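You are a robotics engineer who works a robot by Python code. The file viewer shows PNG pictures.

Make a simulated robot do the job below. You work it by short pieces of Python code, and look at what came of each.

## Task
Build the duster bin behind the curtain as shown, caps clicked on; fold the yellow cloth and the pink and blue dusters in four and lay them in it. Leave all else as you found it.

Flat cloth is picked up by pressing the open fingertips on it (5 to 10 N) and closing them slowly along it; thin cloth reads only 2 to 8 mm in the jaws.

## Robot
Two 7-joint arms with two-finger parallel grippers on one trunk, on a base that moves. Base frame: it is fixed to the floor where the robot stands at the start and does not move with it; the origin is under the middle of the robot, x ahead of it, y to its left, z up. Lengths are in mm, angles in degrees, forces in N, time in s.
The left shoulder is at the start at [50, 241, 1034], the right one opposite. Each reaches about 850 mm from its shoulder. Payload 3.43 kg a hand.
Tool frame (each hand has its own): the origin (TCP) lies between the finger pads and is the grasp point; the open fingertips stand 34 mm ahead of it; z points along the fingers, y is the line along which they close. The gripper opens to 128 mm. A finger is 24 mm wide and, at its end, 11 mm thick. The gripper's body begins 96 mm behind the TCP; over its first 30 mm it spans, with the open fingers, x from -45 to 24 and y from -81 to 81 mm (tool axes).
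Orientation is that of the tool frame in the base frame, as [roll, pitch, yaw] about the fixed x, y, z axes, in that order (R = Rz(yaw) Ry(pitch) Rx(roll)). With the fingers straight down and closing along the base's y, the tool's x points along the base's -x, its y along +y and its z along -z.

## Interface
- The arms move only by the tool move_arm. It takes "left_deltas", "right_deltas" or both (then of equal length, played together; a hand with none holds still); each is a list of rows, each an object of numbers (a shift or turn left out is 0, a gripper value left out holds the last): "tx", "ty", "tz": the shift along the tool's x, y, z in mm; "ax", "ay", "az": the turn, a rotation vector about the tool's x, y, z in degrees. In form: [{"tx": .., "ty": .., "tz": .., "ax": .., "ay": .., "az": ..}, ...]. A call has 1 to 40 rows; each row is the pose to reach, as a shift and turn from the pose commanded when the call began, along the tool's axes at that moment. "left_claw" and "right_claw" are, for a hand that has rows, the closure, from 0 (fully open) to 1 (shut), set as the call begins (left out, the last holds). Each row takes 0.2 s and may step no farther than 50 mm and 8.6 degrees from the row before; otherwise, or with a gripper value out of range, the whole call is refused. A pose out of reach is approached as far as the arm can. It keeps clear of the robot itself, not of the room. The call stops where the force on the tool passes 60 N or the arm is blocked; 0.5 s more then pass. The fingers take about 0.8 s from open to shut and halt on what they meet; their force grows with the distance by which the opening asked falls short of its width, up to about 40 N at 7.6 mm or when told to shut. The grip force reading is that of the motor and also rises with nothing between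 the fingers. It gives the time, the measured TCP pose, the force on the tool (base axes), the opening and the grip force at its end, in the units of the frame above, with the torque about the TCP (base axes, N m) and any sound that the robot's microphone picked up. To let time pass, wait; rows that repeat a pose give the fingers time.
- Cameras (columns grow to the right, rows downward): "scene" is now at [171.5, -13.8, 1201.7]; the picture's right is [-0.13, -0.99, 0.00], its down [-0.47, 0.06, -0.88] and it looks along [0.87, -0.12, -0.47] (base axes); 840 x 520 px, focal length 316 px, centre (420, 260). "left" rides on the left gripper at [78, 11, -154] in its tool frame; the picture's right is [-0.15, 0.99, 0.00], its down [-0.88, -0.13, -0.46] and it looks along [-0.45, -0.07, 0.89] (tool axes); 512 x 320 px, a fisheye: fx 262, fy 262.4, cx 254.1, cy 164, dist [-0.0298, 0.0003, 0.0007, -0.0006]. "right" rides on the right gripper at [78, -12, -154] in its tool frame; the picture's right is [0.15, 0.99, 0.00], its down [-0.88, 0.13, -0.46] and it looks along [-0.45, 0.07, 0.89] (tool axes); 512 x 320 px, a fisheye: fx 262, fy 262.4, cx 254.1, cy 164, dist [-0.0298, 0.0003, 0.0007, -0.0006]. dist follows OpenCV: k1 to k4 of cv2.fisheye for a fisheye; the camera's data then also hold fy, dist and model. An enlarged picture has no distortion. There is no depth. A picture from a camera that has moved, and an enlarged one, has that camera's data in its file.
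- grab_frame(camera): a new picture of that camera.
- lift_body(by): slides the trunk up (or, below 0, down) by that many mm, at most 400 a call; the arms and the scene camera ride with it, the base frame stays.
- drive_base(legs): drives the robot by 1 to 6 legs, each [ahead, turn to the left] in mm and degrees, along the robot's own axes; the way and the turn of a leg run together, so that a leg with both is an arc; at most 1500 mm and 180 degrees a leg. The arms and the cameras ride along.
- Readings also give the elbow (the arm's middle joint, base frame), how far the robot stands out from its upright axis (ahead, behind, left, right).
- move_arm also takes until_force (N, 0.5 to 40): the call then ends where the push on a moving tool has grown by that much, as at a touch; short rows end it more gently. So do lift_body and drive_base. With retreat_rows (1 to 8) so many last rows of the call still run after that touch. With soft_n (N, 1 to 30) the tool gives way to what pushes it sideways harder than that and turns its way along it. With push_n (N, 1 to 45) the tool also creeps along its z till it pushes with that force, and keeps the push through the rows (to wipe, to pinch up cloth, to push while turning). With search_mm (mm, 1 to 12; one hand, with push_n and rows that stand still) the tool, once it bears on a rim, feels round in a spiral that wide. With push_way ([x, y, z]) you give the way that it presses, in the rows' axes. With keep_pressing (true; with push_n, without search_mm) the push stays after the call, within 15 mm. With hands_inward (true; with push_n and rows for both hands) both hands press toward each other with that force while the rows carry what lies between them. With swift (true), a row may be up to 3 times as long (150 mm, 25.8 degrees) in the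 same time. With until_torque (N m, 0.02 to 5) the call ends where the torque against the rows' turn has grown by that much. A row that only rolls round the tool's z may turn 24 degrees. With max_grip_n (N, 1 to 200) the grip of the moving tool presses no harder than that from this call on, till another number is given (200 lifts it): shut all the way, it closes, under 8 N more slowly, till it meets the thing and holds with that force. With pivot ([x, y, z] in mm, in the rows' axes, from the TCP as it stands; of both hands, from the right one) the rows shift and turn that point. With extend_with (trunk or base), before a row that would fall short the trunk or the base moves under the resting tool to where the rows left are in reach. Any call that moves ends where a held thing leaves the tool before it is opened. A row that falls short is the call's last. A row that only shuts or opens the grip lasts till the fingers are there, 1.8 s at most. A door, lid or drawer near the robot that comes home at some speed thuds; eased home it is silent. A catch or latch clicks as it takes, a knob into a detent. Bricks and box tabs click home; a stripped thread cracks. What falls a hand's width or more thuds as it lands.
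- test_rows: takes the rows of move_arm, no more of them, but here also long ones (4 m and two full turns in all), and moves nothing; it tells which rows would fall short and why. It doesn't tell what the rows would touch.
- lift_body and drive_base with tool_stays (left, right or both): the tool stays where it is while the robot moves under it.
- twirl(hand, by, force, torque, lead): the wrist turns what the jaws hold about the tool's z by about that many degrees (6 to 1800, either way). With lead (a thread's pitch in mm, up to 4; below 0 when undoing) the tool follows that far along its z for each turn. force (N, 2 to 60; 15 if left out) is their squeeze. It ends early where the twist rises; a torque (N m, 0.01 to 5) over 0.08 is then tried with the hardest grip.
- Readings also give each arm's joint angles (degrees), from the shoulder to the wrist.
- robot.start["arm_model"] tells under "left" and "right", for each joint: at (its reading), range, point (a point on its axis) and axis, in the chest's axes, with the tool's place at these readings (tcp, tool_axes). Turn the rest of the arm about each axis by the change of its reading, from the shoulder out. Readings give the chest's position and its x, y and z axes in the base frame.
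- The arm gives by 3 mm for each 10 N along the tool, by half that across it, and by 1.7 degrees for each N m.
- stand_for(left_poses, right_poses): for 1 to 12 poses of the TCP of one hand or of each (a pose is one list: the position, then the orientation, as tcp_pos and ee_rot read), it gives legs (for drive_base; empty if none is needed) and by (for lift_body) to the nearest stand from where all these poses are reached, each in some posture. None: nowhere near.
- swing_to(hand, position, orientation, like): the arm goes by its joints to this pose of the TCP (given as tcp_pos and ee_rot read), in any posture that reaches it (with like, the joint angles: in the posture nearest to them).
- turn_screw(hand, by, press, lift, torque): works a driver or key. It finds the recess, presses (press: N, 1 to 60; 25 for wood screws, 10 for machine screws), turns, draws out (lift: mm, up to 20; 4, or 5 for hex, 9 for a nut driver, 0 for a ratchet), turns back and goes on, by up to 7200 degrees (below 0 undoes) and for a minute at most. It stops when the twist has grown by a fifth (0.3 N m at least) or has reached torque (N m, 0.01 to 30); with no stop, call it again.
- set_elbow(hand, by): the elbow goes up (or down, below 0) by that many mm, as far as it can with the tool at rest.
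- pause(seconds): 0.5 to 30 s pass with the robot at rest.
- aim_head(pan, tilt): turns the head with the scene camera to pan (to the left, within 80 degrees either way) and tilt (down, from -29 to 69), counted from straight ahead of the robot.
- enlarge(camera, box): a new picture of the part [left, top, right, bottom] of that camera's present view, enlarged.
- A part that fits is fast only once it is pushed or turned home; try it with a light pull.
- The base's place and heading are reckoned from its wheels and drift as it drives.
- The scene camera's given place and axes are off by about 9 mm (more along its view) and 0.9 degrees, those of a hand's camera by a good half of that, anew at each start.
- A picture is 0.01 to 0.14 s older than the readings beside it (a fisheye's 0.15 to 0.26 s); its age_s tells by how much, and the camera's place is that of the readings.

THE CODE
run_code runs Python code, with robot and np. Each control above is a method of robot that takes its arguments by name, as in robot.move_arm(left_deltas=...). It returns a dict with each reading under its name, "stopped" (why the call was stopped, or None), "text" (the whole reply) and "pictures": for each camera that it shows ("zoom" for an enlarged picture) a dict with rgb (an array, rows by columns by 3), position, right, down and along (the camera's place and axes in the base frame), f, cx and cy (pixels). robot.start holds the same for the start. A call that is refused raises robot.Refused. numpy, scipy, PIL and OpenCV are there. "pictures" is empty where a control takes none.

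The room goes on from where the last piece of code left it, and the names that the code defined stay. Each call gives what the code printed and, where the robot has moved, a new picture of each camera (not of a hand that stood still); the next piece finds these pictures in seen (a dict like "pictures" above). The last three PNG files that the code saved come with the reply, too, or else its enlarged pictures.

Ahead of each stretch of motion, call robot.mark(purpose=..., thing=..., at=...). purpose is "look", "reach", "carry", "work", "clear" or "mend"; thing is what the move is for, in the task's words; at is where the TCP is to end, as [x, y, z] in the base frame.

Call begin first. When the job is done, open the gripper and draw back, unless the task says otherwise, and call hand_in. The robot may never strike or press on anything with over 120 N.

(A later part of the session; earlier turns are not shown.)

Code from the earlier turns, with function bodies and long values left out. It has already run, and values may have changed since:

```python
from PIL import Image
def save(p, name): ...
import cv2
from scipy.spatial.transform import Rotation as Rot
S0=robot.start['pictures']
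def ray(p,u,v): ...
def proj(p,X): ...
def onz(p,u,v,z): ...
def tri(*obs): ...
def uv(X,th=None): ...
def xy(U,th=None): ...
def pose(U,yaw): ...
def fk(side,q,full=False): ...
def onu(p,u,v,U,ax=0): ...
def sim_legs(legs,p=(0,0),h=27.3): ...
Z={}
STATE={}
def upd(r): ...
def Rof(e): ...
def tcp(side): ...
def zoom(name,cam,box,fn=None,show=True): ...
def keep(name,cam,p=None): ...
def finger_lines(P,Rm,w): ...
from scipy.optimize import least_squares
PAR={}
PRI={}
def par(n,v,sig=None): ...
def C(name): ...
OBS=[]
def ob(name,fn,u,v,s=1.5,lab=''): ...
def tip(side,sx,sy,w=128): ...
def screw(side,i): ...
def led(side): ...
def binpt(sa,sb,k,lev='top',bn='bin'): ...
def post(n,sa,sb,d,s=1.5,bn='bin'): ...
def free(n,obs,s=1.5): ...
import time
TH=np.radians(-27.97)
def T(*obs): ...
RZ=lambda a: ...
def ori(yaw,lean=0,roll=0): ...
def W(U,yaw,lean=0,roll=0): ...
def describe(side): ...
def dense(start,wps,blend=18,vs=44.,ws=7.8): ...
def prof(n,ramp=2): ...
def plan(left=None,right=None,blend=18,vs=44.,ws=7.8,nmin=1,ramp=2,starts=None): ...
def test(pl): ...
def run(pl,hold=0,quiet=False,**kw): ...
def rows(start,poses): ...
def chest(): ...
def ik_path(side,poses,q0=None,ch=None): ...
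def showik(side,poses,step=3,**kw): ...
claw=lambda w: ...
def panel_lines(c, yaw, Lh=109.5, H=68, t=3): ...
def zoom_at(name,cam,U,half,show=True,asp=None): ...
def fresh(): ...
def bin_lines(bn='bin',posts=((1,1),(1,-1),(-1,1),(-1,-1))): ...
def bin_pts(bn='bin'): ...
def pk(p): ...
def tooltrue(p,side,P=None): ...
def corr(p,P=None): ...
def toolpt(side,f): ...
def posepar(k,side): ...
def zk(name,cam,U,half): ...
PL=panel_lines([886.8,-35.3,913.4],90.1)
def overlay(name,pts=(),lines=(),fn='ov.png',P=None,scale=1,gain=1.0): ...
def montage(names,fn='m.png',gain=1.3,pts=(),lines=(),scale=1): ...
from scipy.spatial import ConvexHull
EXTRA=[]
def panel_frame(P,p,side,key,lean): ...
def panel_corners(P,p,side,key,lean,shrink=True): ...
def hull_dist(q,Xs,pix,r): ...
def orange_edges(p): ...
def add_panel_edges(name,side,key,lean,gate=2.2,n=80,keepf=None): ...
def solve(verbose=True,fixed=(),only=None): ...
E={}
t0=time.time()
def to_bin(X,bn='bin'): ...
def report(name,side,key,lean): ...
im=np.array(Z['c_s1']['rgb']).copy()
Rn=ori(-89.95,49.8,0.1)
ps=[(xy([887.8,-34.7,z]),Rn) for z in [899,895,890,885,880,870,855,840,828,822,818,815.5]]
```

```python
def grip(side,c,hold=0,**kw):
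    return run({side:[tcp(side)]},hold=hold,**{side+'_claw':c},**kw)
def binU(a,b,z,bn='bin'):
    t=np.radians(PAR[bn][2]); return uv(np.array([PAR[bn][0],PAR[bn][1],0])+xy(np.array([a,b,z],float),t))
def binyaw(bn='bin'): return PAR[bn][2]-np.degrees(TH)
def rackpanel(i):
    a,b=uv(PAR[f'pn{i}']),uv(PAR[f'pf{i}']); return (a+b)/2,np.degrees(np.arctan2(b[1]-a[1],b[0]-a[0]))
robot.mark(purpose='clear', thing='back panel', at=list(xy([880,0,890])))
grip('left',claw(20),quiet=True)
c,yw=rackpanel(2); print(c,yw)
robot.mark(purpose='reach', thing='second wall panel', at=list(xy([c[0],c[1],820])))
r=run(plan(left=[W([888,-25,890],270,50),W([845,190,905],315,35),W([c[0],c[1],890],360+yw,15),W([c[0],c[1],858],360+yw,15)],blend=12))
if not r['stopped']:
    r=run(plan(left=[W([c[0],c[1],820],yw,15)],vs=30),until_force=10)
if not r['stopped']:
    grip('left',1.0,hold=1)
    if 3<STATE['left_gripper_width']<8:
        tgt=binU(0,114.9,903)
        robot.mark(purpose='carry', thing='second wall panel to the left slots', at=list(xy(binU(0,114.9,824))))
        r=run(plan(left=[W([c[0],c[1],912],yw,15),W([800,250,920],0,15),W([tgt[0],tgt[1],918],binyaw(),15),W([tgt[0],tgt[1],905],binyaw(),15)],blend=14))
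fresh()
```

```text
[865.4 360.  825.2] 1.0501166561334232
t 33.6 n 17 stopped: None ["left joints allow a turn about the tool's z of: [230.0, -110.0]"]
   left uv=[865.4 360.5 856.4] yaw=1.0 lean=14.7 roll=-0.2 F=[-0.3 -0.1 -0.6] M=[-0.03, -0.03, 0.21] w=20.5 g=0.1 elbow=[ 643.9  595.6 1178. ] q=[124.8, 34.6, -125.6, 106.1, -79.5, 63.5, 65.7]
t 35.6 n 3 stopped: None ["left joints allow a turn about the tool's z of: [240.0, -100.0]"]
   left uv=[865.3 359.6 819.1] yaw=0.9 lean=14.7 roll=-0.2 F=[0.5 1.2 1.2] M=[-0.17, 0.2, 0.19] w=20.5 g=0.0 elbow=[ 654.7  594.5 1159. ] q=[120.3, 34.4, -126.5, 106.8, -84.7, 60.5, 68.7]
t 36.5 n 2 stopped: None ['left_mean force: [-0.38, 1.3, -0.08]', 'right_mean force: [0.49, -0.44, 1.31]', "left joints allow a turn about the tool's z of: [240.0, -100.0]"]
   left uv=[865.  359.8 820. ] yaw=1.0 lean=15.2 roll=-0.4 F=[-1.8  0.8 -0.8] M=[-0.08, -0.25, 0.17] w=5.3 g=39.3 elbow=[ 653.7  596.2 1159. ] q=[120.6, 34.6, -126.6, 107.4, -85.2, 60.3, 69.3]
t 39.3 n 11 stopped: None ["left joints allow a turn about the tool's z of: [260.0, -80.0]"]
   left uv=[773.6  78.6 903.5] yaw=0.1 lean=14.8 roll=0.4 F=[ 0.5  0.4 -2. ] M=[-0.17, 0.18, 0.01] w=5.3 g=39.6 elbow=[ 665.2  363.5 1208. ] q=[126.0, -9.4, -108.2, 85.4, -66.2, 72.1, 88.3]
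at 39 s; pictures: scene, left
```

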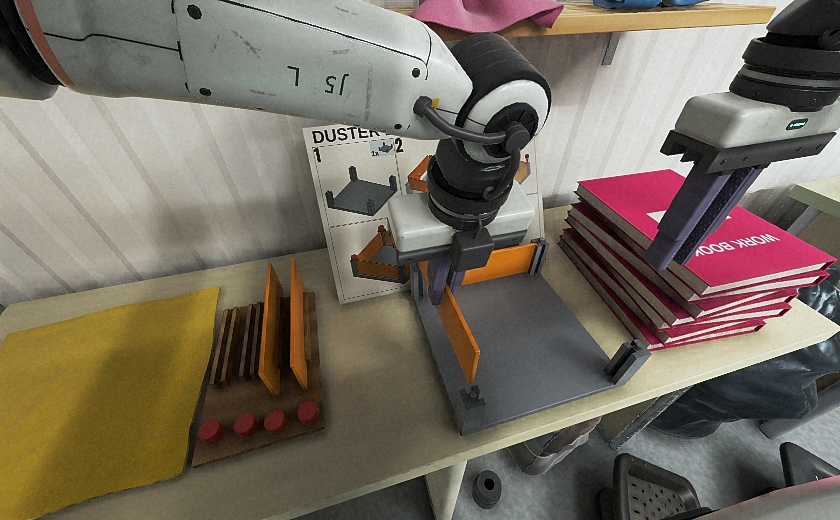

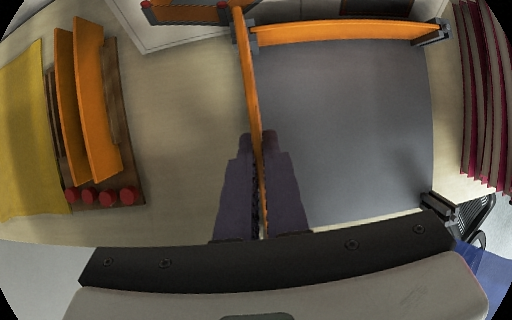

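```python
for s in('left','right'): posepar('e',s)
zk('e_s1','scene',[680,80,850],75); zk('e_l1','left',[886,80,850],36); zk('e_r1','right',[660,80,835],30); zk('e_r2','right',[880,80,835],28); zk('e_l2','left',[886,-150,815],30)
par('pan2',[0,0,-6.3,0,0,0],[2,0.2,2,0.3,0.7,0.1])
def held_lines(name,side,key,lean):
    c=panel_corners(PAR,Z[name],side,key,lean,False); return [(c[i],c[j]) for i in range(8) for j in range(i) if bin(i^j).count('1')==1]
PL=held_lines('e_s1','left','pan2',15)
montage(['e_s1'],'m1.png',pts=bin_pts(),lines=PL,scale=2); montage(['e_l1','e_l2'],'m2.png',pts=bin_pts(),lines=PL,scale=1.5,gain=1.6); montage(['e_r1','e_r2'],'m3.png',pts=bin_pts(),lines=PL,scale=1.5)
report('e_s1','left','pan2',15)
```

```text
bottom ends in bin frame [108.92, 113.94, 840.85] [-107.53, 113.93, 841.6] top mid [0.93, 113.47, 909.82] slot centre [115.07, 114.89] slot end [110.92, 110.73]
at 39 s; pictures: m1.png, m2.png, m3.png
```

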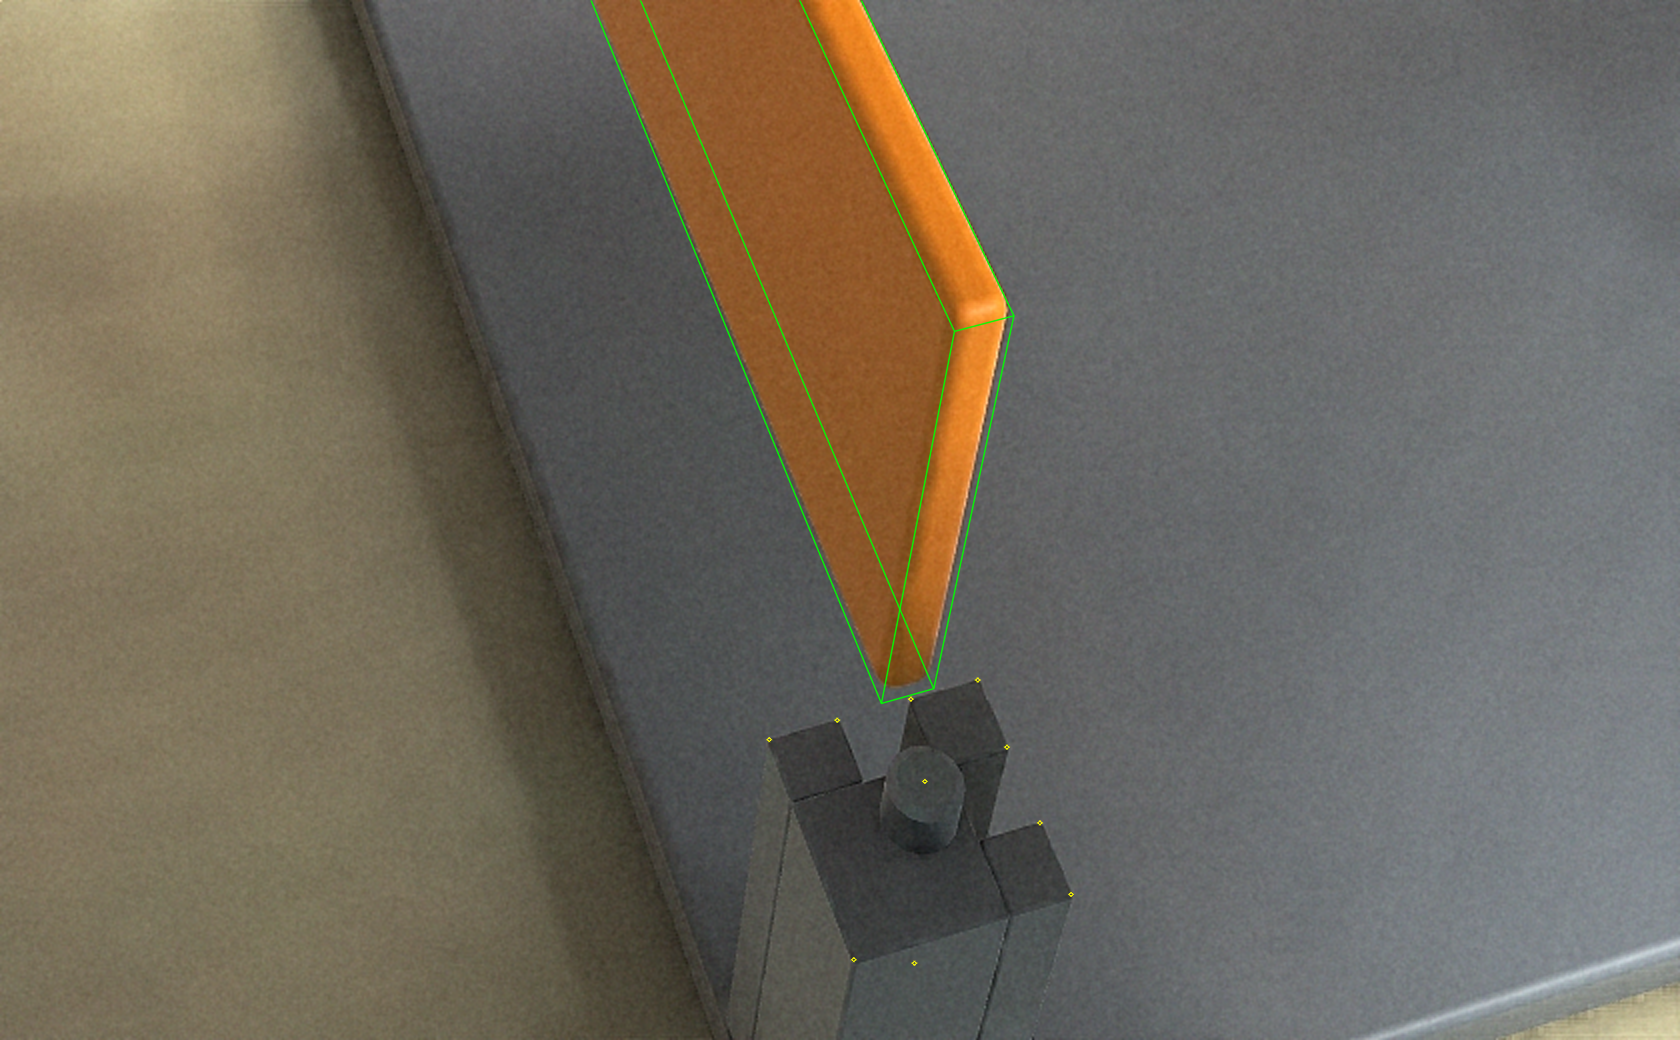

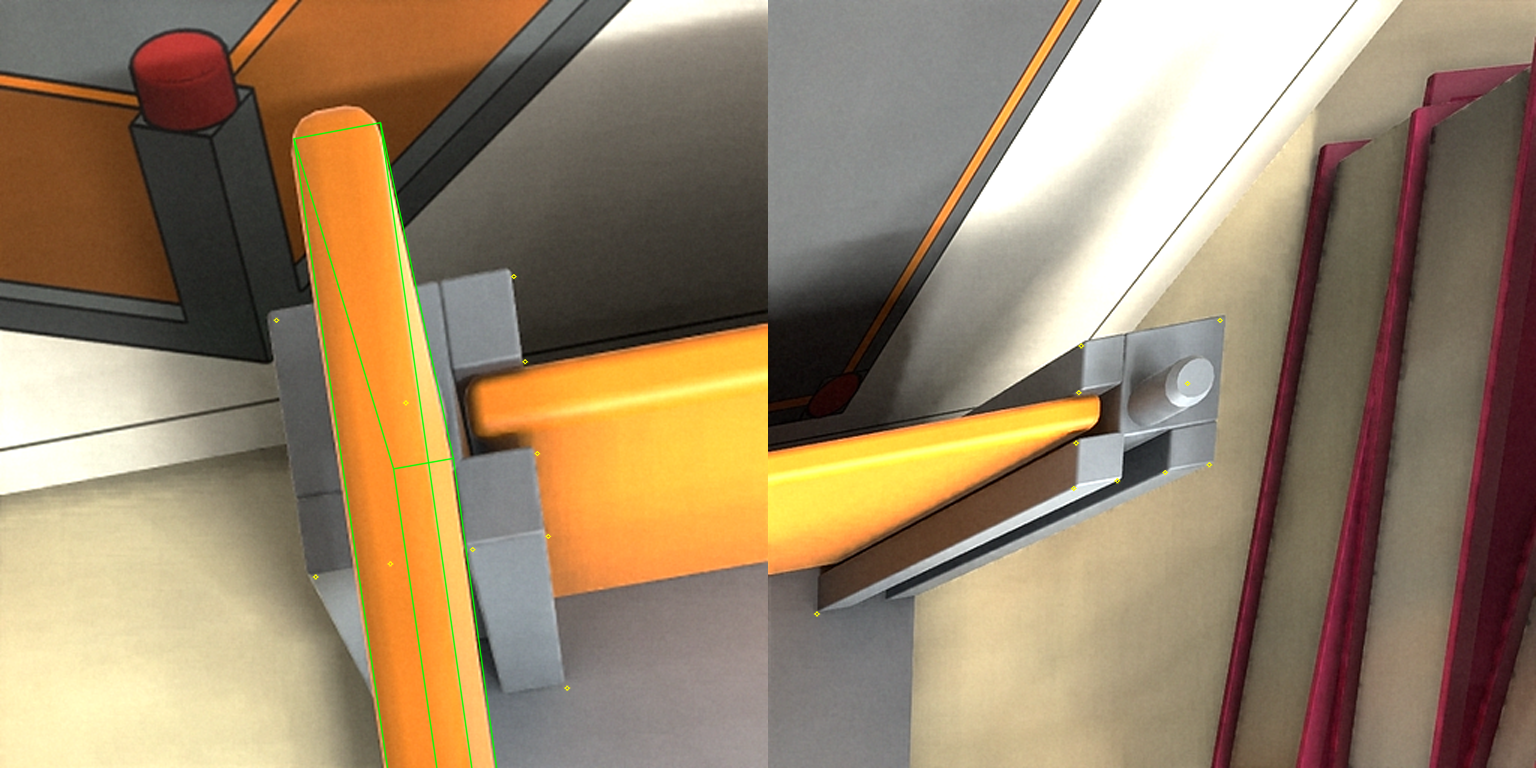

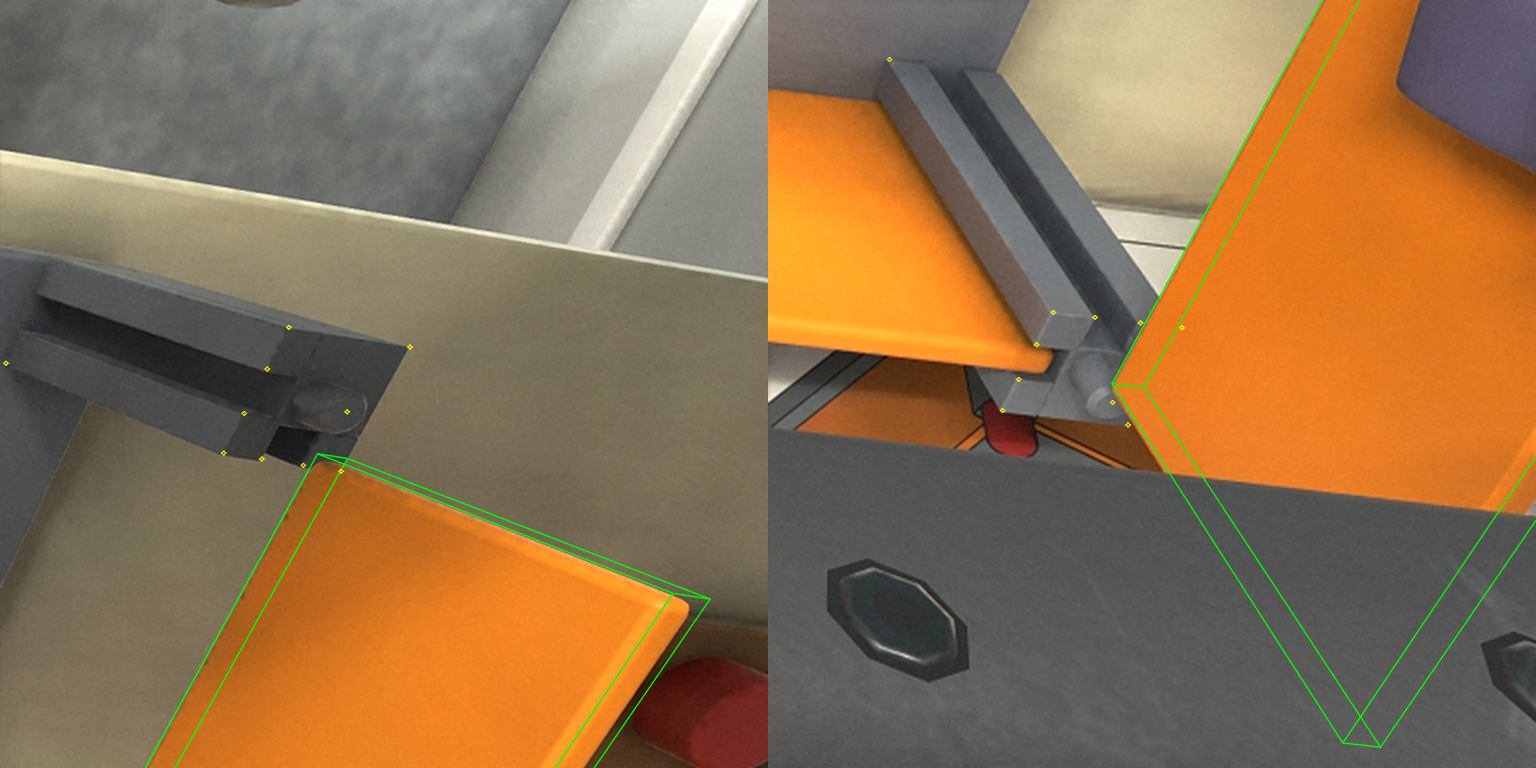

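```python
g=robot.grab_frame(camera='left'); print(g.keys()); print(g['text'])
def camT(p):
    A=np.array([p['right'],p['down'],p['along']],float).T; U,_,Vt=np.linalg.svd(A); return np.array(p['position'],float),U@Vt
HE={}
for s in('left','right'):
    ps=[];Rs=[]
    for n in ['A_'+s]:
        T0,R0=Z[n]['tools'][s]; c,A=camT(Z[n]); print(s,n,(R0.T@(c-T0)).round(2).tolist())
    T0=np.array(robot.start[s+'_tcp_pos']); R0=Rof(robot.start[s+'_ee_rot']); c,A=camT(S0[s]); HE[s]=(R0.T@(c-T0),R0.T@A); print(s,HE[s][0].round(2).tolist())
def tool_from_cam(p,s):
    c,A=camT(p); R0=A@HE[s][1].T; return c-R0@HE[s][0],R0
for n,s in [('A_left','left'),('A_right','right'),('b_l1','left'),('b_rFR','right'),('c_l1','left'),('c_r1','right'),('e_l1','left'),('e_r1','right')]:
    T1,R1=tool_from_cam(Z[n],s); T0,R0=Z[n]['tools'][s]; print(n,uv(T1-T0).round(2).tolist(),np.degrees(Rot.from_matrix(R1@R0.T).as_rotvec()).round(2).tolist())
```

```text
dict_keys(['stopped', 'text', 'taken', 'pictures'])
taken
left A_left [77.62, 11.36, -153.57]
left [77.62, 11.57, -153.57]
right A_right [77.86, -11.19, -153.92]
right [77.6, -11.2, -154.0]
A_left [0.0, -0.03, -0.01] [0.04, -0.02, 0.05]
A_right [-0.21, -0.06, -0.06] [-0.06, 0.01, 0.05]
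b_l1 [0.18, 0.4, 0.13] [-0.03, -0.12, -0.04]
b_rFR [-0.2, -0.08, -0.1] [0.03, -0.01, 0.06]
c_l1 [0.27, 0.26, -0.13] [-0.13, -0.07, 0.02]
c_r1 [-0.22, -0.09, -0.06] [-0.02, -0.05, 0.07]
e_l1 [0.21, 0.15, -0.15] [-0.12, -0.16, 0.04]
e_r1 [-0.29, -0.12, -0.15] [-0.02, -0.06, 0.06]
at 39 s; pictures: none, as the robot has not moved
```

```python
def lower_panel(side,du,dv,Rn,zseat,f=9):
    U=uv(tcp(side)[0]); z0=U[2]
    zs=[z0-2,z0-5,z0-9,z0-14,z0-20]+list(np.linspace(z0-33,zseat+8,4))+[zseat+3,zseat,zseat-3]
    return run({side:[(xy([U[0]+du,U[1]+dv,z]),Rn) for z in zs]},until_force=f)
robot.mark(purpose='work', thing='slide the left panel down its slots', at=list(xy([772,79.7,824])))
r=lower_panel('left',-1.4,0.9,ori(0.1,15,0.1),824)
fresh(); zoom_at('f_s1','scene',[740,60,810],130)
```

```text
t 43.2 n 12 stopped: None ["left joints allow a turn about the tool's z of: [270.0, -50.0]"]
   left uv=[772.2  79.7 823.9] yaw=0.1 lean=15.2 roll=0.0 F=[-0.6  0.9  4. ] M=[-0.08, 0.19, 0.12] w=5.3 g=39.8 elbow=[ 679.9  350.8 1178. ] q=[119.9, -12.0, -115.1, 89.2, -73.3, 63.3, 94.8]
at 43 s; pictures: scene, left, f_s1.png
```

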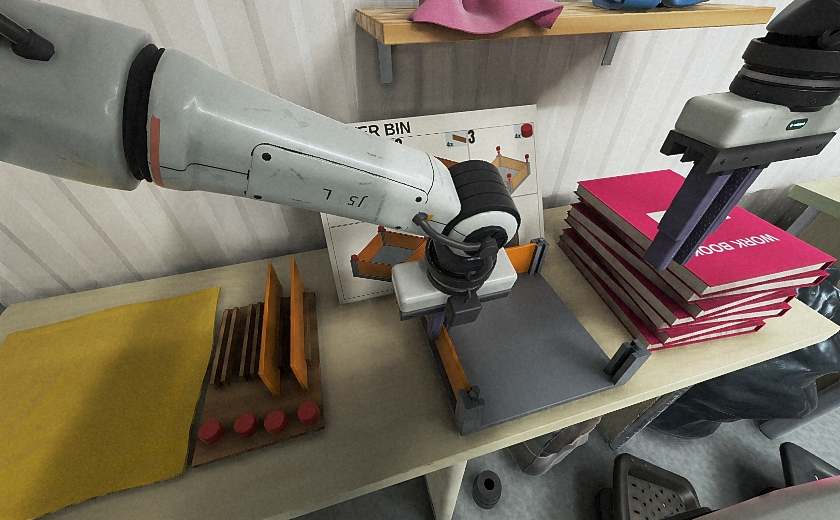

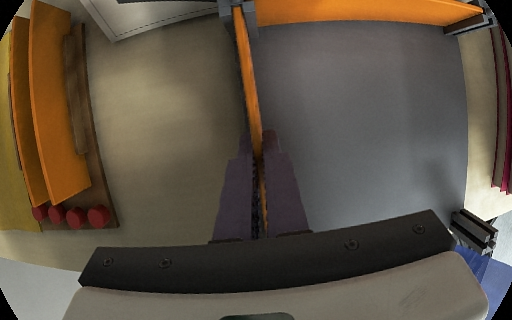

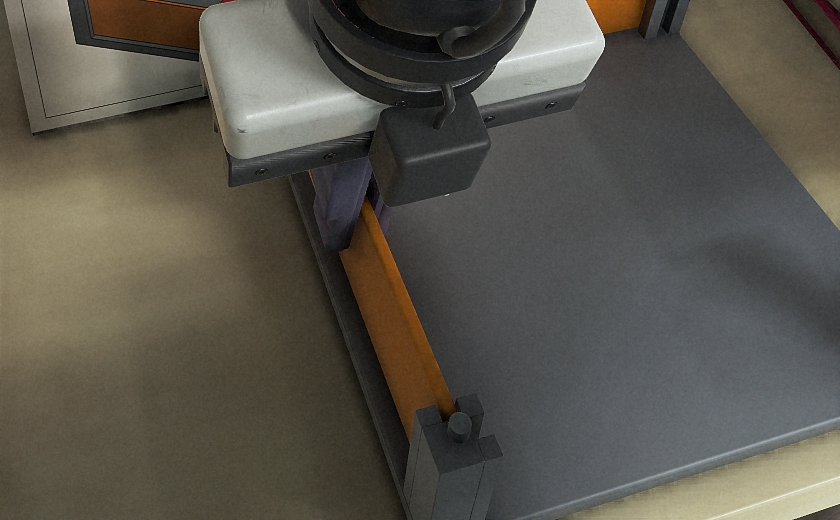

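```python
def both(pa,pb,da=0,db=0):
    a=[tcp('left')]*da+pa['left']; b=[tcp('right')]*db+pb['right']; n=max(len(a),len(b))
    return {'left':a+[a[-1]]*(n-len(a)),'right':b+[b[-1]]*(n-len(b))}
c,yw=rackpanel(1); print(c,yw)
pa=plan(left=[W([772,80,905],0,15),W([760,330,950],0,15),W([760,560,960],0,15)],blend=14)
pb=plan(right=[W([760,60,950],90,8),W([c[0]-10,c[1]-10,900],yw,25),W([c[0],c[1],860],yw,25)],blend=12)
pl=both(pa,pb,0,2); test(pl); showik('left',pl['left'],6); o=showik('right',pl['right'],4)
t1=plan(right=[W([c[0],c[1],818],yw,25),W([c[0],c[1],910],yw,25),W(binU(-115,0,905),90,25),W(binU(-115,0,822),90,25)],starts={'right':pl['right'][-1]}); o=showik('right',t1['right'],4,q0=o[-1][0])
```

```text
[866.4 322.2 825.1] 1.0644740038592357
28 rows: every row is in reach
0 tcp [772.  80. 838.] q [ 121.  -11. -114.   89.  -72.   65.   94.] elb [ 677.  354. 1184.] wr [ 710.   80. 1066.] err 0.0
6 tcp [763. 261. 938.] q [ 134.   24. -111.  115.  -69.   72.   83.] elb [ 631.  545. 1233.] wr [ 702.  261. 1165.] err 0.0
12 tcp [760. 517. 958.] q [ 144.   72. -120.  122.  -76.   91.   48.] elb [ 493.  726. 1119.] wr [ 699.  517. 1186.] err 0.0
18 tcp [760. 560. 960.] q [ 146.   79. -120.  119.  -79.   95.   40.] elb [ 474.  736. 1095.] wr [ 699.  560. 1188.] err 0.0
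24 tcp [760. 560. 960.] q [ 146.   79. -120.  119.  -79.   95.   40.] elb [ 474.  736. 1095.] wr [ 699.  560. 1188.] err 0.0
27 tcp [760. 560. 960.] q [ 146.   79. -120.  119.  -79.   95.   40.] elb [ 474.  736. 1095.] wr [ 699.  560. 1188.] err 0.0
0 tcp [ 700. -170.  976.] q [ 133.   75. -103.  115.  -68.  110. -138.] elb [ 479. -342. 1099.] wr [ 699. -170. 1211.] err 0.0
4 tcp [ 710. -130.  971.] q [ 132.   69. -105.  115.  -65.  106. -118.] elb [ 503. -330. 1117.] wr [ 713. -136. 1207.] err 0.0
8 tcp [731. -51. 962.] q [ 130.   57. -107.  114.  -60.   95.  -79.] elb [ 549. -298. 1151.] wr [ 737.  -68. 1198.] err 0.0
12 tcp [752.  28. 954.] q [ 130.   45. -110.  111.  -57.   84.  -43.] elb [ 590. -252. 1181.] wr [ 755.   -1. 1188.] err 0.0
16 tcp [780. 112. 940.] q [ 131.   31. -113.  108.  -58.   69.   -6.] elb [ 620. -194. 1209.] wr [ 757.   71. 1171.] err 0.0
20 tcp [813. 199. 922.] q [ 133.   13. -118.  102.  -63.   57.   34.] elb [ 638. -101. 1238.] wr [ 751.  163. 1147.] err 0.0
24 tcp [846. 286. 905.] q [ 134.  -10. -123.   85.  -62.   55.   70.] elb [ 636.   22. 1237.] wr [ 753.  274. 1122.] err 0.0
27 tcp [866. 322. 860.] q [ 128.  -21. -128.   73.  -62.   54.   80.] elb [ 644.   76. 1199.] wr [ 767.  320. 1074.] err 0.0
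0 tcp [866. 322. 846.] q [ 126.  -22. -129.   74.  -63.   53.   81.] elb [ 646.   79. 1193.] wr [ 767.  320. 1060.] err 0.0
4 tcp [836. 270. 909.] q [ 136.   -5. -123.   93.  -65.   50.   70.] elb [ 630.   -5. 1250.] wr [ 739.  245. 1123.] err 0.0
8 tcp [766. 151. 908.] q [ 140.   27. -125.  124.  -72.   43.   41.] elb [ 599. -175. 1244.] wr [ 694.   83. 1122.] err 0.0
12 tcp [697.  33. 906.] q [ 140.   64. -126.  135.  -63.   59.  -13.] elb [ 511. -318. 1145.] wr [ 668.  -62. 1120.] err 0.0
16 tcp [657. -35. 836.] q [ 134.   83. -133.  136.  -69.   69.  -43.] elb [ 450. -352. 1061.] wr [ 657. -135. 1050.] err 0.0
17 tcp [657. -35. 822.] q [ 133.   83. -134.  136.  -71.   67.  -44.] elb [ 451. -352. 1059.] wr [ 657. -135. 1036.] err 0.0
at 43 s; pictures: scene
```

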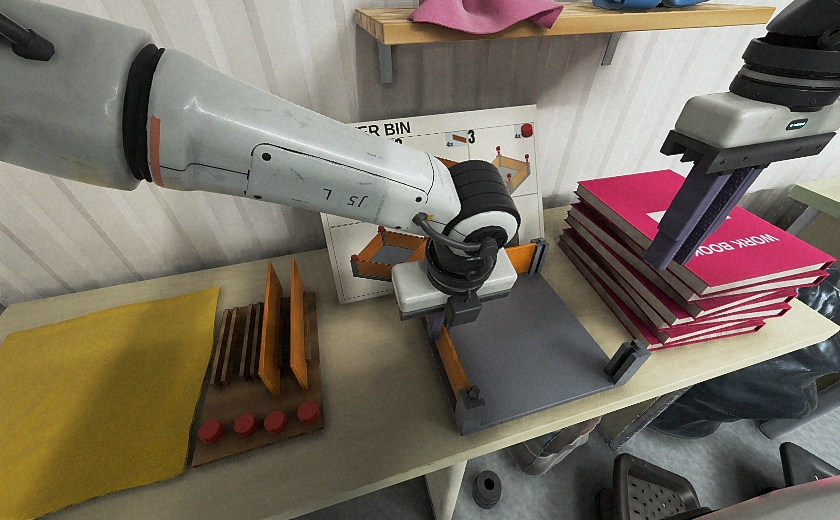

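```python
print([uv(onz(C('S0_left'),*p,0)) for p in [(340,116),(386,0),(316,168)]],[uv(onz(C('S0_right'),*p,0)) for p in [(470,70),(382,181)]], [uv(onz(C('S0_scene'),*p,0)) for p in [(290,443),(229,519)]])
print('corner',onu(C('S0_scene'),287,0,1115),onu(C('S0_scene'),323,225,1115), onu(C('B_left'),0,58,1105),onu(C('B_left'),58,110,1105))
print('desk left',[uv(onz(C('A_left'),*p,750)) for p in [(477,0),(477,100),(463,195)]], uv(onz(C('B_left'),59,110,750)))
pa=plan(left=[W([772,80,905],0,15),W([830,330,940],0,15),W([900,530,940],0,15)],blend=14)
pl=both(pa,pb,0,2); test(pl); o=showik('left',pl['left'],6)
```

```text
[array([413.5, 836.8,   0. ]), array([-191.6,  828.4,    0. ]), array([697.9, 842.3,   0. ])] [array([-280.3,  838.8,    0. ]), array([560.1, 844.4,   0. ])] [array([675.6, 829.7,   0. ]), array([403.1, 840. ,   0. ])]
corner [1115.   854.7 1462.9] [1115.   856.7  750.3] [1105.   848.8  932.7] [1105.   840.1  735.5]
desk left [array([663.9, 817.7, 750. ]), array([859.7, 810.1, 750. ]), array([1081.3,  823.3,  750. ])] [1088.8  814.5  750. ]
28 rows: every row is in reach
0 tcp [772.  80. 838.] q [ 121.  -11. -114.   89.  -72.   65.   94.] elb [ 677.  354. 1184.] wr [ 710.   80. 1066.] err 0.0
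6 tcp [812. 251. 929.] q [ 130.   21. -113.  106.  -70.   72.   77.] elb [ 650.  527. 1220.] wr [ 751.  251. 1157.] err 0.0
12 tcp [886. 490. 940.] q [ 131.   52. -122.   97.  -76.   78.   41.] elb [ 582.  667. 1163.] wr [ 825.  490. 1168.] err 0.0
18 tcp [900. 530. 940.] q [ 130.   54. -122.   92.  -76.   79.   33.] elb [ 576.  676. 1154.] wr [ 839.  530. 1168.] err 0.0
24 tcp [900. 530. 940.] q [ 130.   54. -122.   92.  -76.   79.   33.] elb [ 576.  676. 1154.] wr [ 839.  530. 1168.] err 0.0
27 tcp [900. 530. 940.] q [ 130.   54. -122.   92.  -76.   79.   33.] elb [ 576.  676. 1154.] wr [ 839.  530. 1168.] err 0.0
at 43 s; pictures: scene
```

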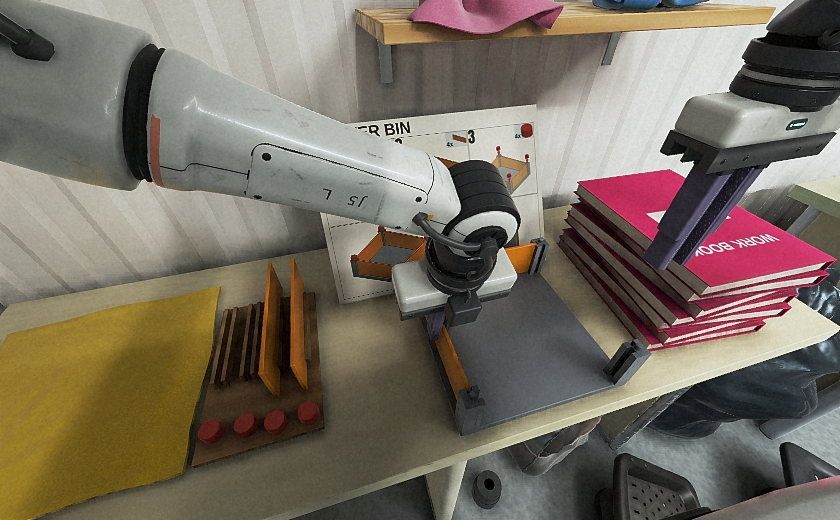

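```python
robot.mark(purpose='clear', thing='left panel', at=list(xy([772,80,905])))
grip('left',claw(20),quiet=True)
pa=plan(left=[W([772,80,905],0,15),W([830,330,940],0,15),W([900,560,940],0,15)],blend=14)
pl=both(pa,pb,0,2)
robot.mark(purpose='reach', thing='third wall panel', at=list(xy([c[0],c[1],818])))
r=run(pl)
fresh()
zk('g_r1','right',[930,310,825],70); zk('g_r2','right',[886,80,820],35)
montage(['g_r1','g_r2'],'m1.png',pts=[PAR[f'pf{i}'] for i in range(2)]+bin_pts(),lines=finger_lines(*tcp('right'),STATE['right_gripper_width']),scale=1.5)
```

```text
t 51.2 n 28 stopped: None ["left joints allow a turn about the tool's z of: [200.0, -140.0]", "right joints allow a turn about the tool's z of: [80.0, -250.0]"]
   left uv=[899.2 560.5 936.5] yaw=0.0 lean=14.8 roll=0.3 F=[-1.1 -0.3 -1.7] M=[0.04, -0.27, 0.2] w=20.5 g=0.0 elbow=[ 566.5  685.8 1146. ] q=[130.6, 57.1, -123.1, 90.5, -76.6, 79.5, 29.0]
   right uv=[866.1 322.3 859.6] yaw=1.1 lean=24.8 roll=0.1 F=[ 1.1 -0.3  1.9] M=[0.02, 0.3, 0.11] w=20.5 g=0.1 elbow=[ 692.1   35.8 1137. ] q=[111.2, -12.5, -107.5, 73.6, -88.6, 72.0, 84.6]
at 51 s; pictures: scene, right, left, m1.png
```

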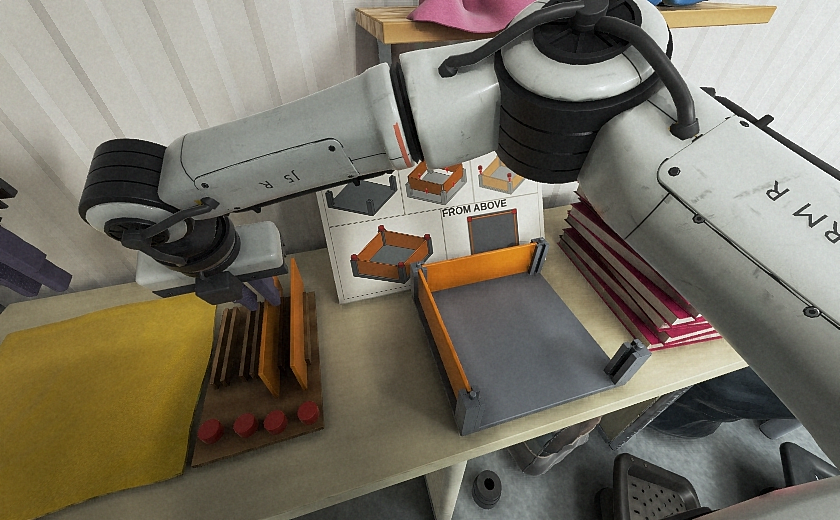

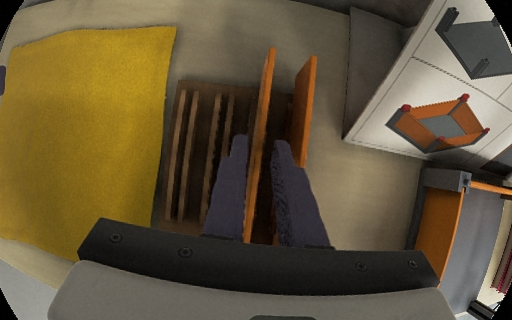

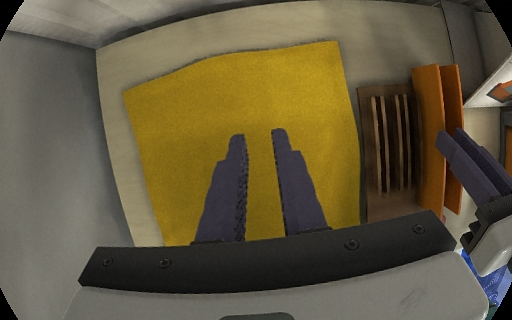

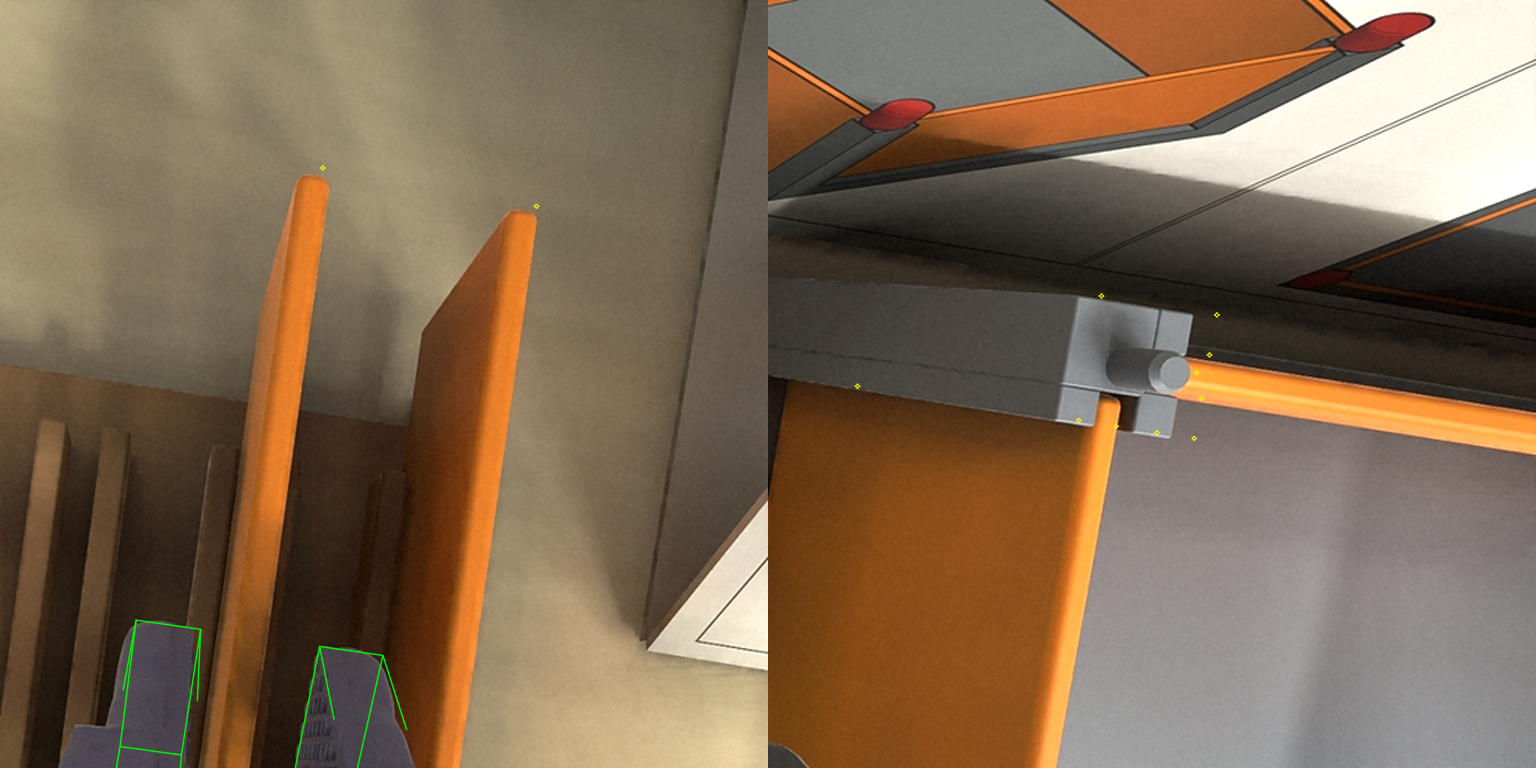

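```python
print(STATE['chest position'],STATE['chest axes'])
for s in('left','right'): posepar('g',s)
for i,(u,v) in zip([1,0],[(313,178),(520,212)]): ob('g_r1',(lambda n:lambda P,p:P[n])(f'pf{i}'),u/1.5,v/1.5,1.5,f'pf{i}')
post('g_r2',1,1,{k:((u-768)/1.5,v/1.5) for k,(u,v) in dict(O=(1078,296),B1=(1193,314),B2=(1186,354),I2=(1177,399),I=(1170,438),I1=(1134,432),A2=(1093,426),A1=(1057,420),pin=(1174,372)).items()},2)
post('e_l1',1,1,{k:(u/1.5,v/1.5) for k,(u,v) in dict(O=(268,313),B1=(510,269),B2=(522,357),I2=(533,448),I=(545,532),I1=(468,545),A1=(308,573),I_=(564,683)).items()},3)
post('e_l2',1,-1,{k:((u-768)/1.5,v/1.5) for k,(u,v) in dict(O=(1224,316),B1=(1085,342),B2=(1082,389),I2=(1079,438),I=(1077,484),I1=(1121,477),A2=(1168,469),A1=(1213,462),pin=(1192,379),I_=(820,610)).items()},2.5)
post('e_s1',-1,1,{k:(u/2,v/2) for k,(u,v) in dict(O=(854,963),B1=(1072,898),B2=(1041,824),A1=(768,740),A2=(838,720),I=(978,680),I1=(910,699),I2=(1008,748),pin=(925,782)).items()},1.5)
solve(verbose=['bin','bdim','right_t','right_r','off_right','left_t','left_r','off_left','g@right','e@left','c@left','a@right','b@right','scene_t','scene_r'])
for i in range(2): print(rackpanel(i))
T1,R1=tooltrue(Z['g_r1'],'right'); print(uv(T1),uv(tcp('right')[0]))
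```

```text
[413.2, 3.0, 1035.1] [[0.8757, -0.4828, -0.0001], [0.4828, 0.8757, -0.0001], [0.0001, 0.0001, 1.0]]
rms 0.41 [('c_s1', np.float64(0.68)), ('c_l1', np.float64(0.23)), ('c_r1', np.float64(1.31))]
scene_t [-5.17, 0.15, -19.44] +- [0.72, 0.71, 0.78]
scene_r [0.38, -0.7, 0.26] +- [0.05, 0.06, 0.05]
left_t [-3.16, -1.24, -5.07] +- [0.15, 0.39, 0.52]
left_r [-0.01, -0.48, 0.23] +- [0.09, 0.05, 0.06]
right_t [-4.75, -3.5, -8.51] +- [0.16, 0.37, 0.52]
right_r [0.58, -0.03, -0.15] +- [0.08, 0.06, 0.06]
off_left [-0.55, 0.41, -0.23] +- [0.54, 0.53, 0.5]
off_right [0.53, -0.6, 0.24] +- [0.54, 0.55, 0.5]
bin [665.64, -393.01, -27.85] +- [0.56, 0.56, 0.06]
bdim [127.05, 126.92, 23.61, 7.65, 830.78, 761.31, 7.64] +- [0.18, 0.18, 0.08, 0.07, 0.74, 0.83, 0.17]
a@right [0.3, -0.2, -0.26, -0.06, 0.02, -0.03] +- [0.33, 0.34, 0.37, 0.07, 0.07, 0.06]
b@right [0.13, 0.45, -0.25, 0.0, 0.02, -0.01] +- [0.37, 0.38, 0.42, 0.08, 0.08, 0.06]
c@left [-0.31, -0.05, 0.19, -0.02, 0.03, 0.0] +- [0.4, 0.42, 0.47, 0.1, 0.1, 0.08]
e@left [-0.3, -0.1, -0.41, 0.04, 0.04, 0.01] +- [0.39, 0.36, 0.44, 0.09, 0.1, 0.07]
g@right [-0.12, -0.58, 0.87, -0.12, 0.03, -0.03] +- [0.43, 0.5, 0.57, 0.11, 0.1, 0.08]
(array([866.7, 284.7, 825.3]), np.float64(1.1200416669228839))
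(array([865.9, 322.7, 825.1]), np.float64(1.0034628739866414))
[867.  321.4 860.7] [866.1 322.3 859.6]
at 51 s; pictures: none, as the robot has not moved
```

```python
r=run(plan(right=[W([865,323.6,818],1.0,25)],vs=30),until_force=10)
if not r['stopped']:
    grip('right',1.0,hold=1)
    if 3<STATE['right_gripper_width']<8:
        tgt=binU(-115.2,0,903)+[-0.6,0.6,0]
        robot.mark(purpose='carry', thing='third wall panel to the front slots', at=list(xy(binU(-115.2,0,823))))
        r=run(plan(right=[W([865,323.6,912],1,25),W([790,200,925],35,25),W([tgt[0]+10,tgt[1]+10,922],90+binyaw(),25),W([tgt[0],tgt[1],903],90+binyaw(),25)],blend=14))
fresh()
for s in('left','right'): posepar('h',s)
zk('h_s1','scene',[657,60,850],75); zk('h_s2','scene',[657,-140,850],75); zk('h_r1','right',[657,80,850],36)
par('pan1',[0,0,-6.3,0,0,0],[2,0.2,2,0.3,0.7,0.1])
PL=held_lines('h_s1','right','pan1',25)
montage(['h_s1'],'m1.png',pts=bin_pts(),lines=PL,scale=1.5); montage(['h_s2'],'m2.png',pts=bin_pts(),lines=PL,scale=1.5); montage(['h_r1'],'m3.png',pts=bin_pts(),lines=PL,scale=1.5,gain=1.5)
report('h_s1','right','pan1',25)
```

```text
t 53.2 n 4 stopped: None ["right joints allow a turn about the tool's z of: [80.0, -260.0]"]
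   right uv=[864.8 323.5 817.9] yaw=1.2 lean=25.4 roll=-0.0 F=[-0.5 -1.3  1.7] M=[0.06, 0.04, 0.23] w=20.5 g=0.1 elbow=[ 695.9   41.3 1118. ] q=[107.6, -13.7, -111.0, 74.5, -92.4, 68.7, 88.1]
t 54.2 n 2 stopped: None ['left_mean force: [-1.26, 0.46, -1.7]', 'right_mean force: [-0.92, -1.26, 1.7]', "right joints allow a turn about the tool's z of: [80.0, -260.0]"]
   right uv=[865.3 323.2 818.5] yaw=1.1 lean=25.4 roll=-0.1 F=[-0.1 -2.   1.6] M=[-0.01, -0.02, 0.24] w=5.3 g=39.8 elbow=[ 695.9   41.3 1118. ] q=[107.6, -13.7, -111.0, 74.4, -92.3, 68.8, 88.0]
t 57.9 n 16 stopped: None ["right joints allow a turn about the tool's z of: [210.0, -130.0]"]
   right uv=[655.5 -33.6 903.7] yaw=89.8 lean=24.8 roll=0.2 F=[ 1.3 -1.6  1.1] M=[0.09, 0.16, 0.31] w=5.3 g=40.5 elbow=[ 459.5 -351.5 1055. ] q=[109.0, 83.0, -90.7, 134.4, -60.3, 81.6, -37.3]
bottom ends in bin frame [-115.46, 109.43, 841.19] [-116.83, -107.3, 841.95] top mid [-115.93, 1.3, 910.24] slot centre [115.25, 115.12] slot end [111.09, 110.96]
at 58 s; pictures: scene, right, m1.png, m2.png, m3.png
```

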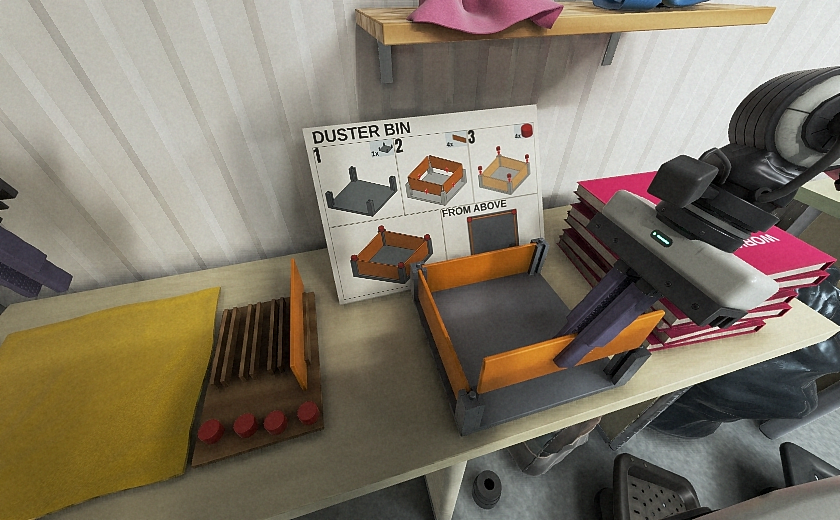

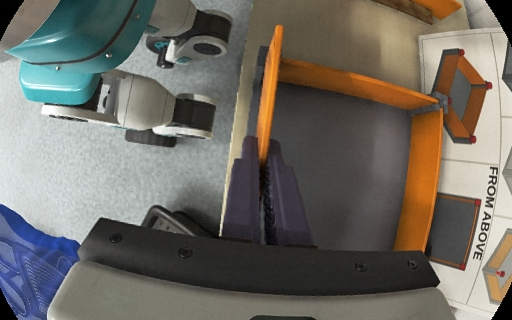

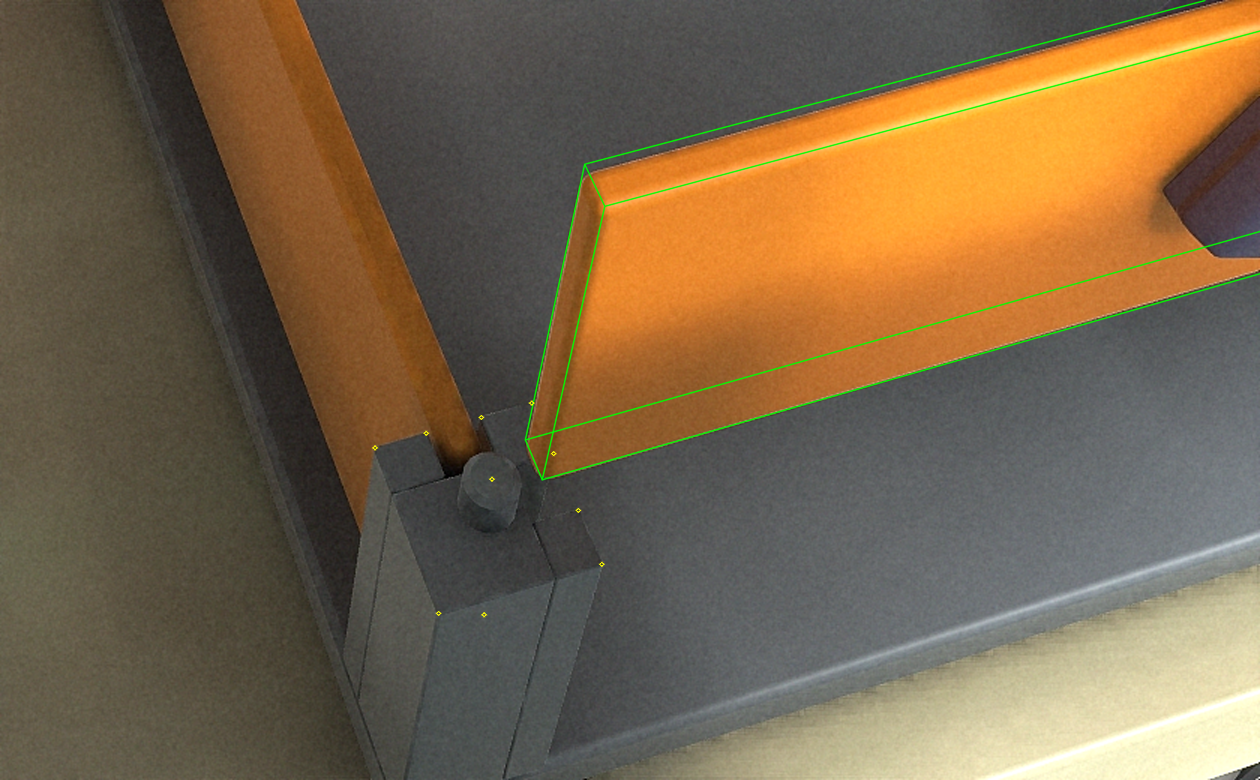

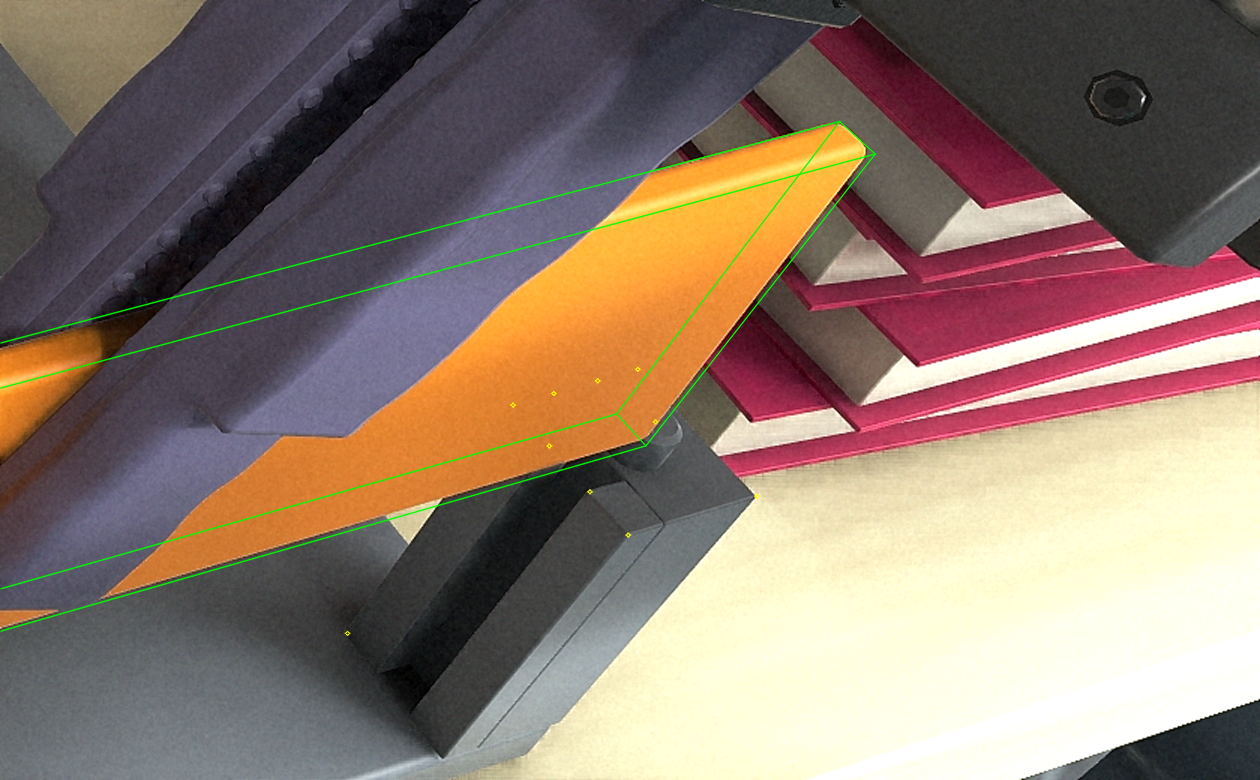

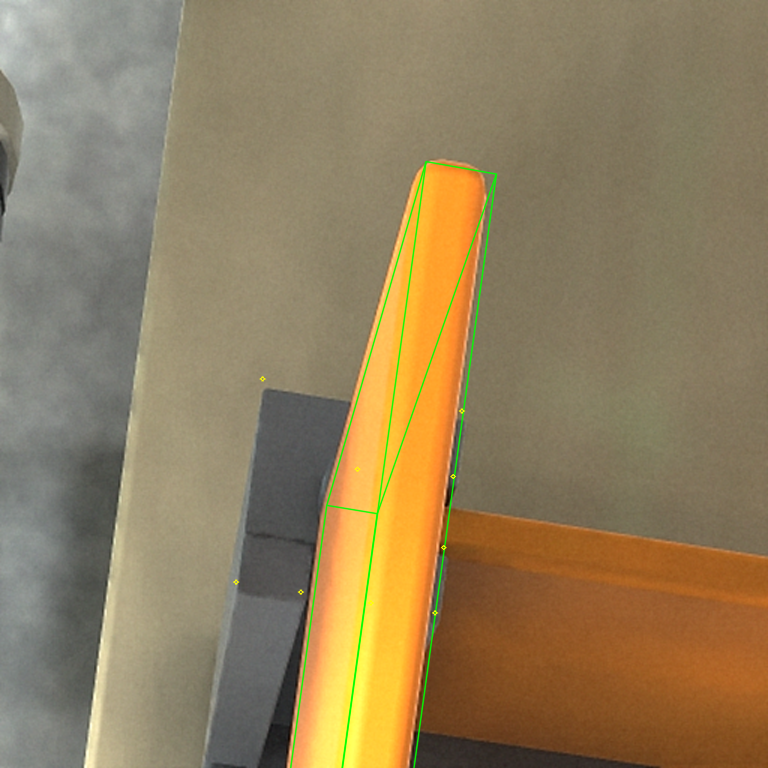

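```python
robot.mark(purpose='work', thing='slide the front panel down its slots', at=list(xy([656.5,-34.8,823])))
r=lower_panel('right',1.0,-1.2,ori(90.1,25.1,0.1),823.5)
fresh(); zoom_at('i_s1','scene',[657,-35,800],150)
```

```text
t 61.9 n 12 stopped: None ["right joints allow a turn about the tool's z of: [210.0, -130.0]"]
   right uv=[657.  -34.6 822.6] yaw=90.2 lean=25.4 roll=-0.0 F=[-0.5 -2.4  7.9] M=[-0.13, -0.01, 0.24] w=5.3 g=40.0 elbow=[ 450.2 -353.1 1039. ] q=[97.3, 85.3, -97.6, 136.4, -72.8, 70.2, -43.1]
at 62 s; pictures: scene, right, i_s1.png
```

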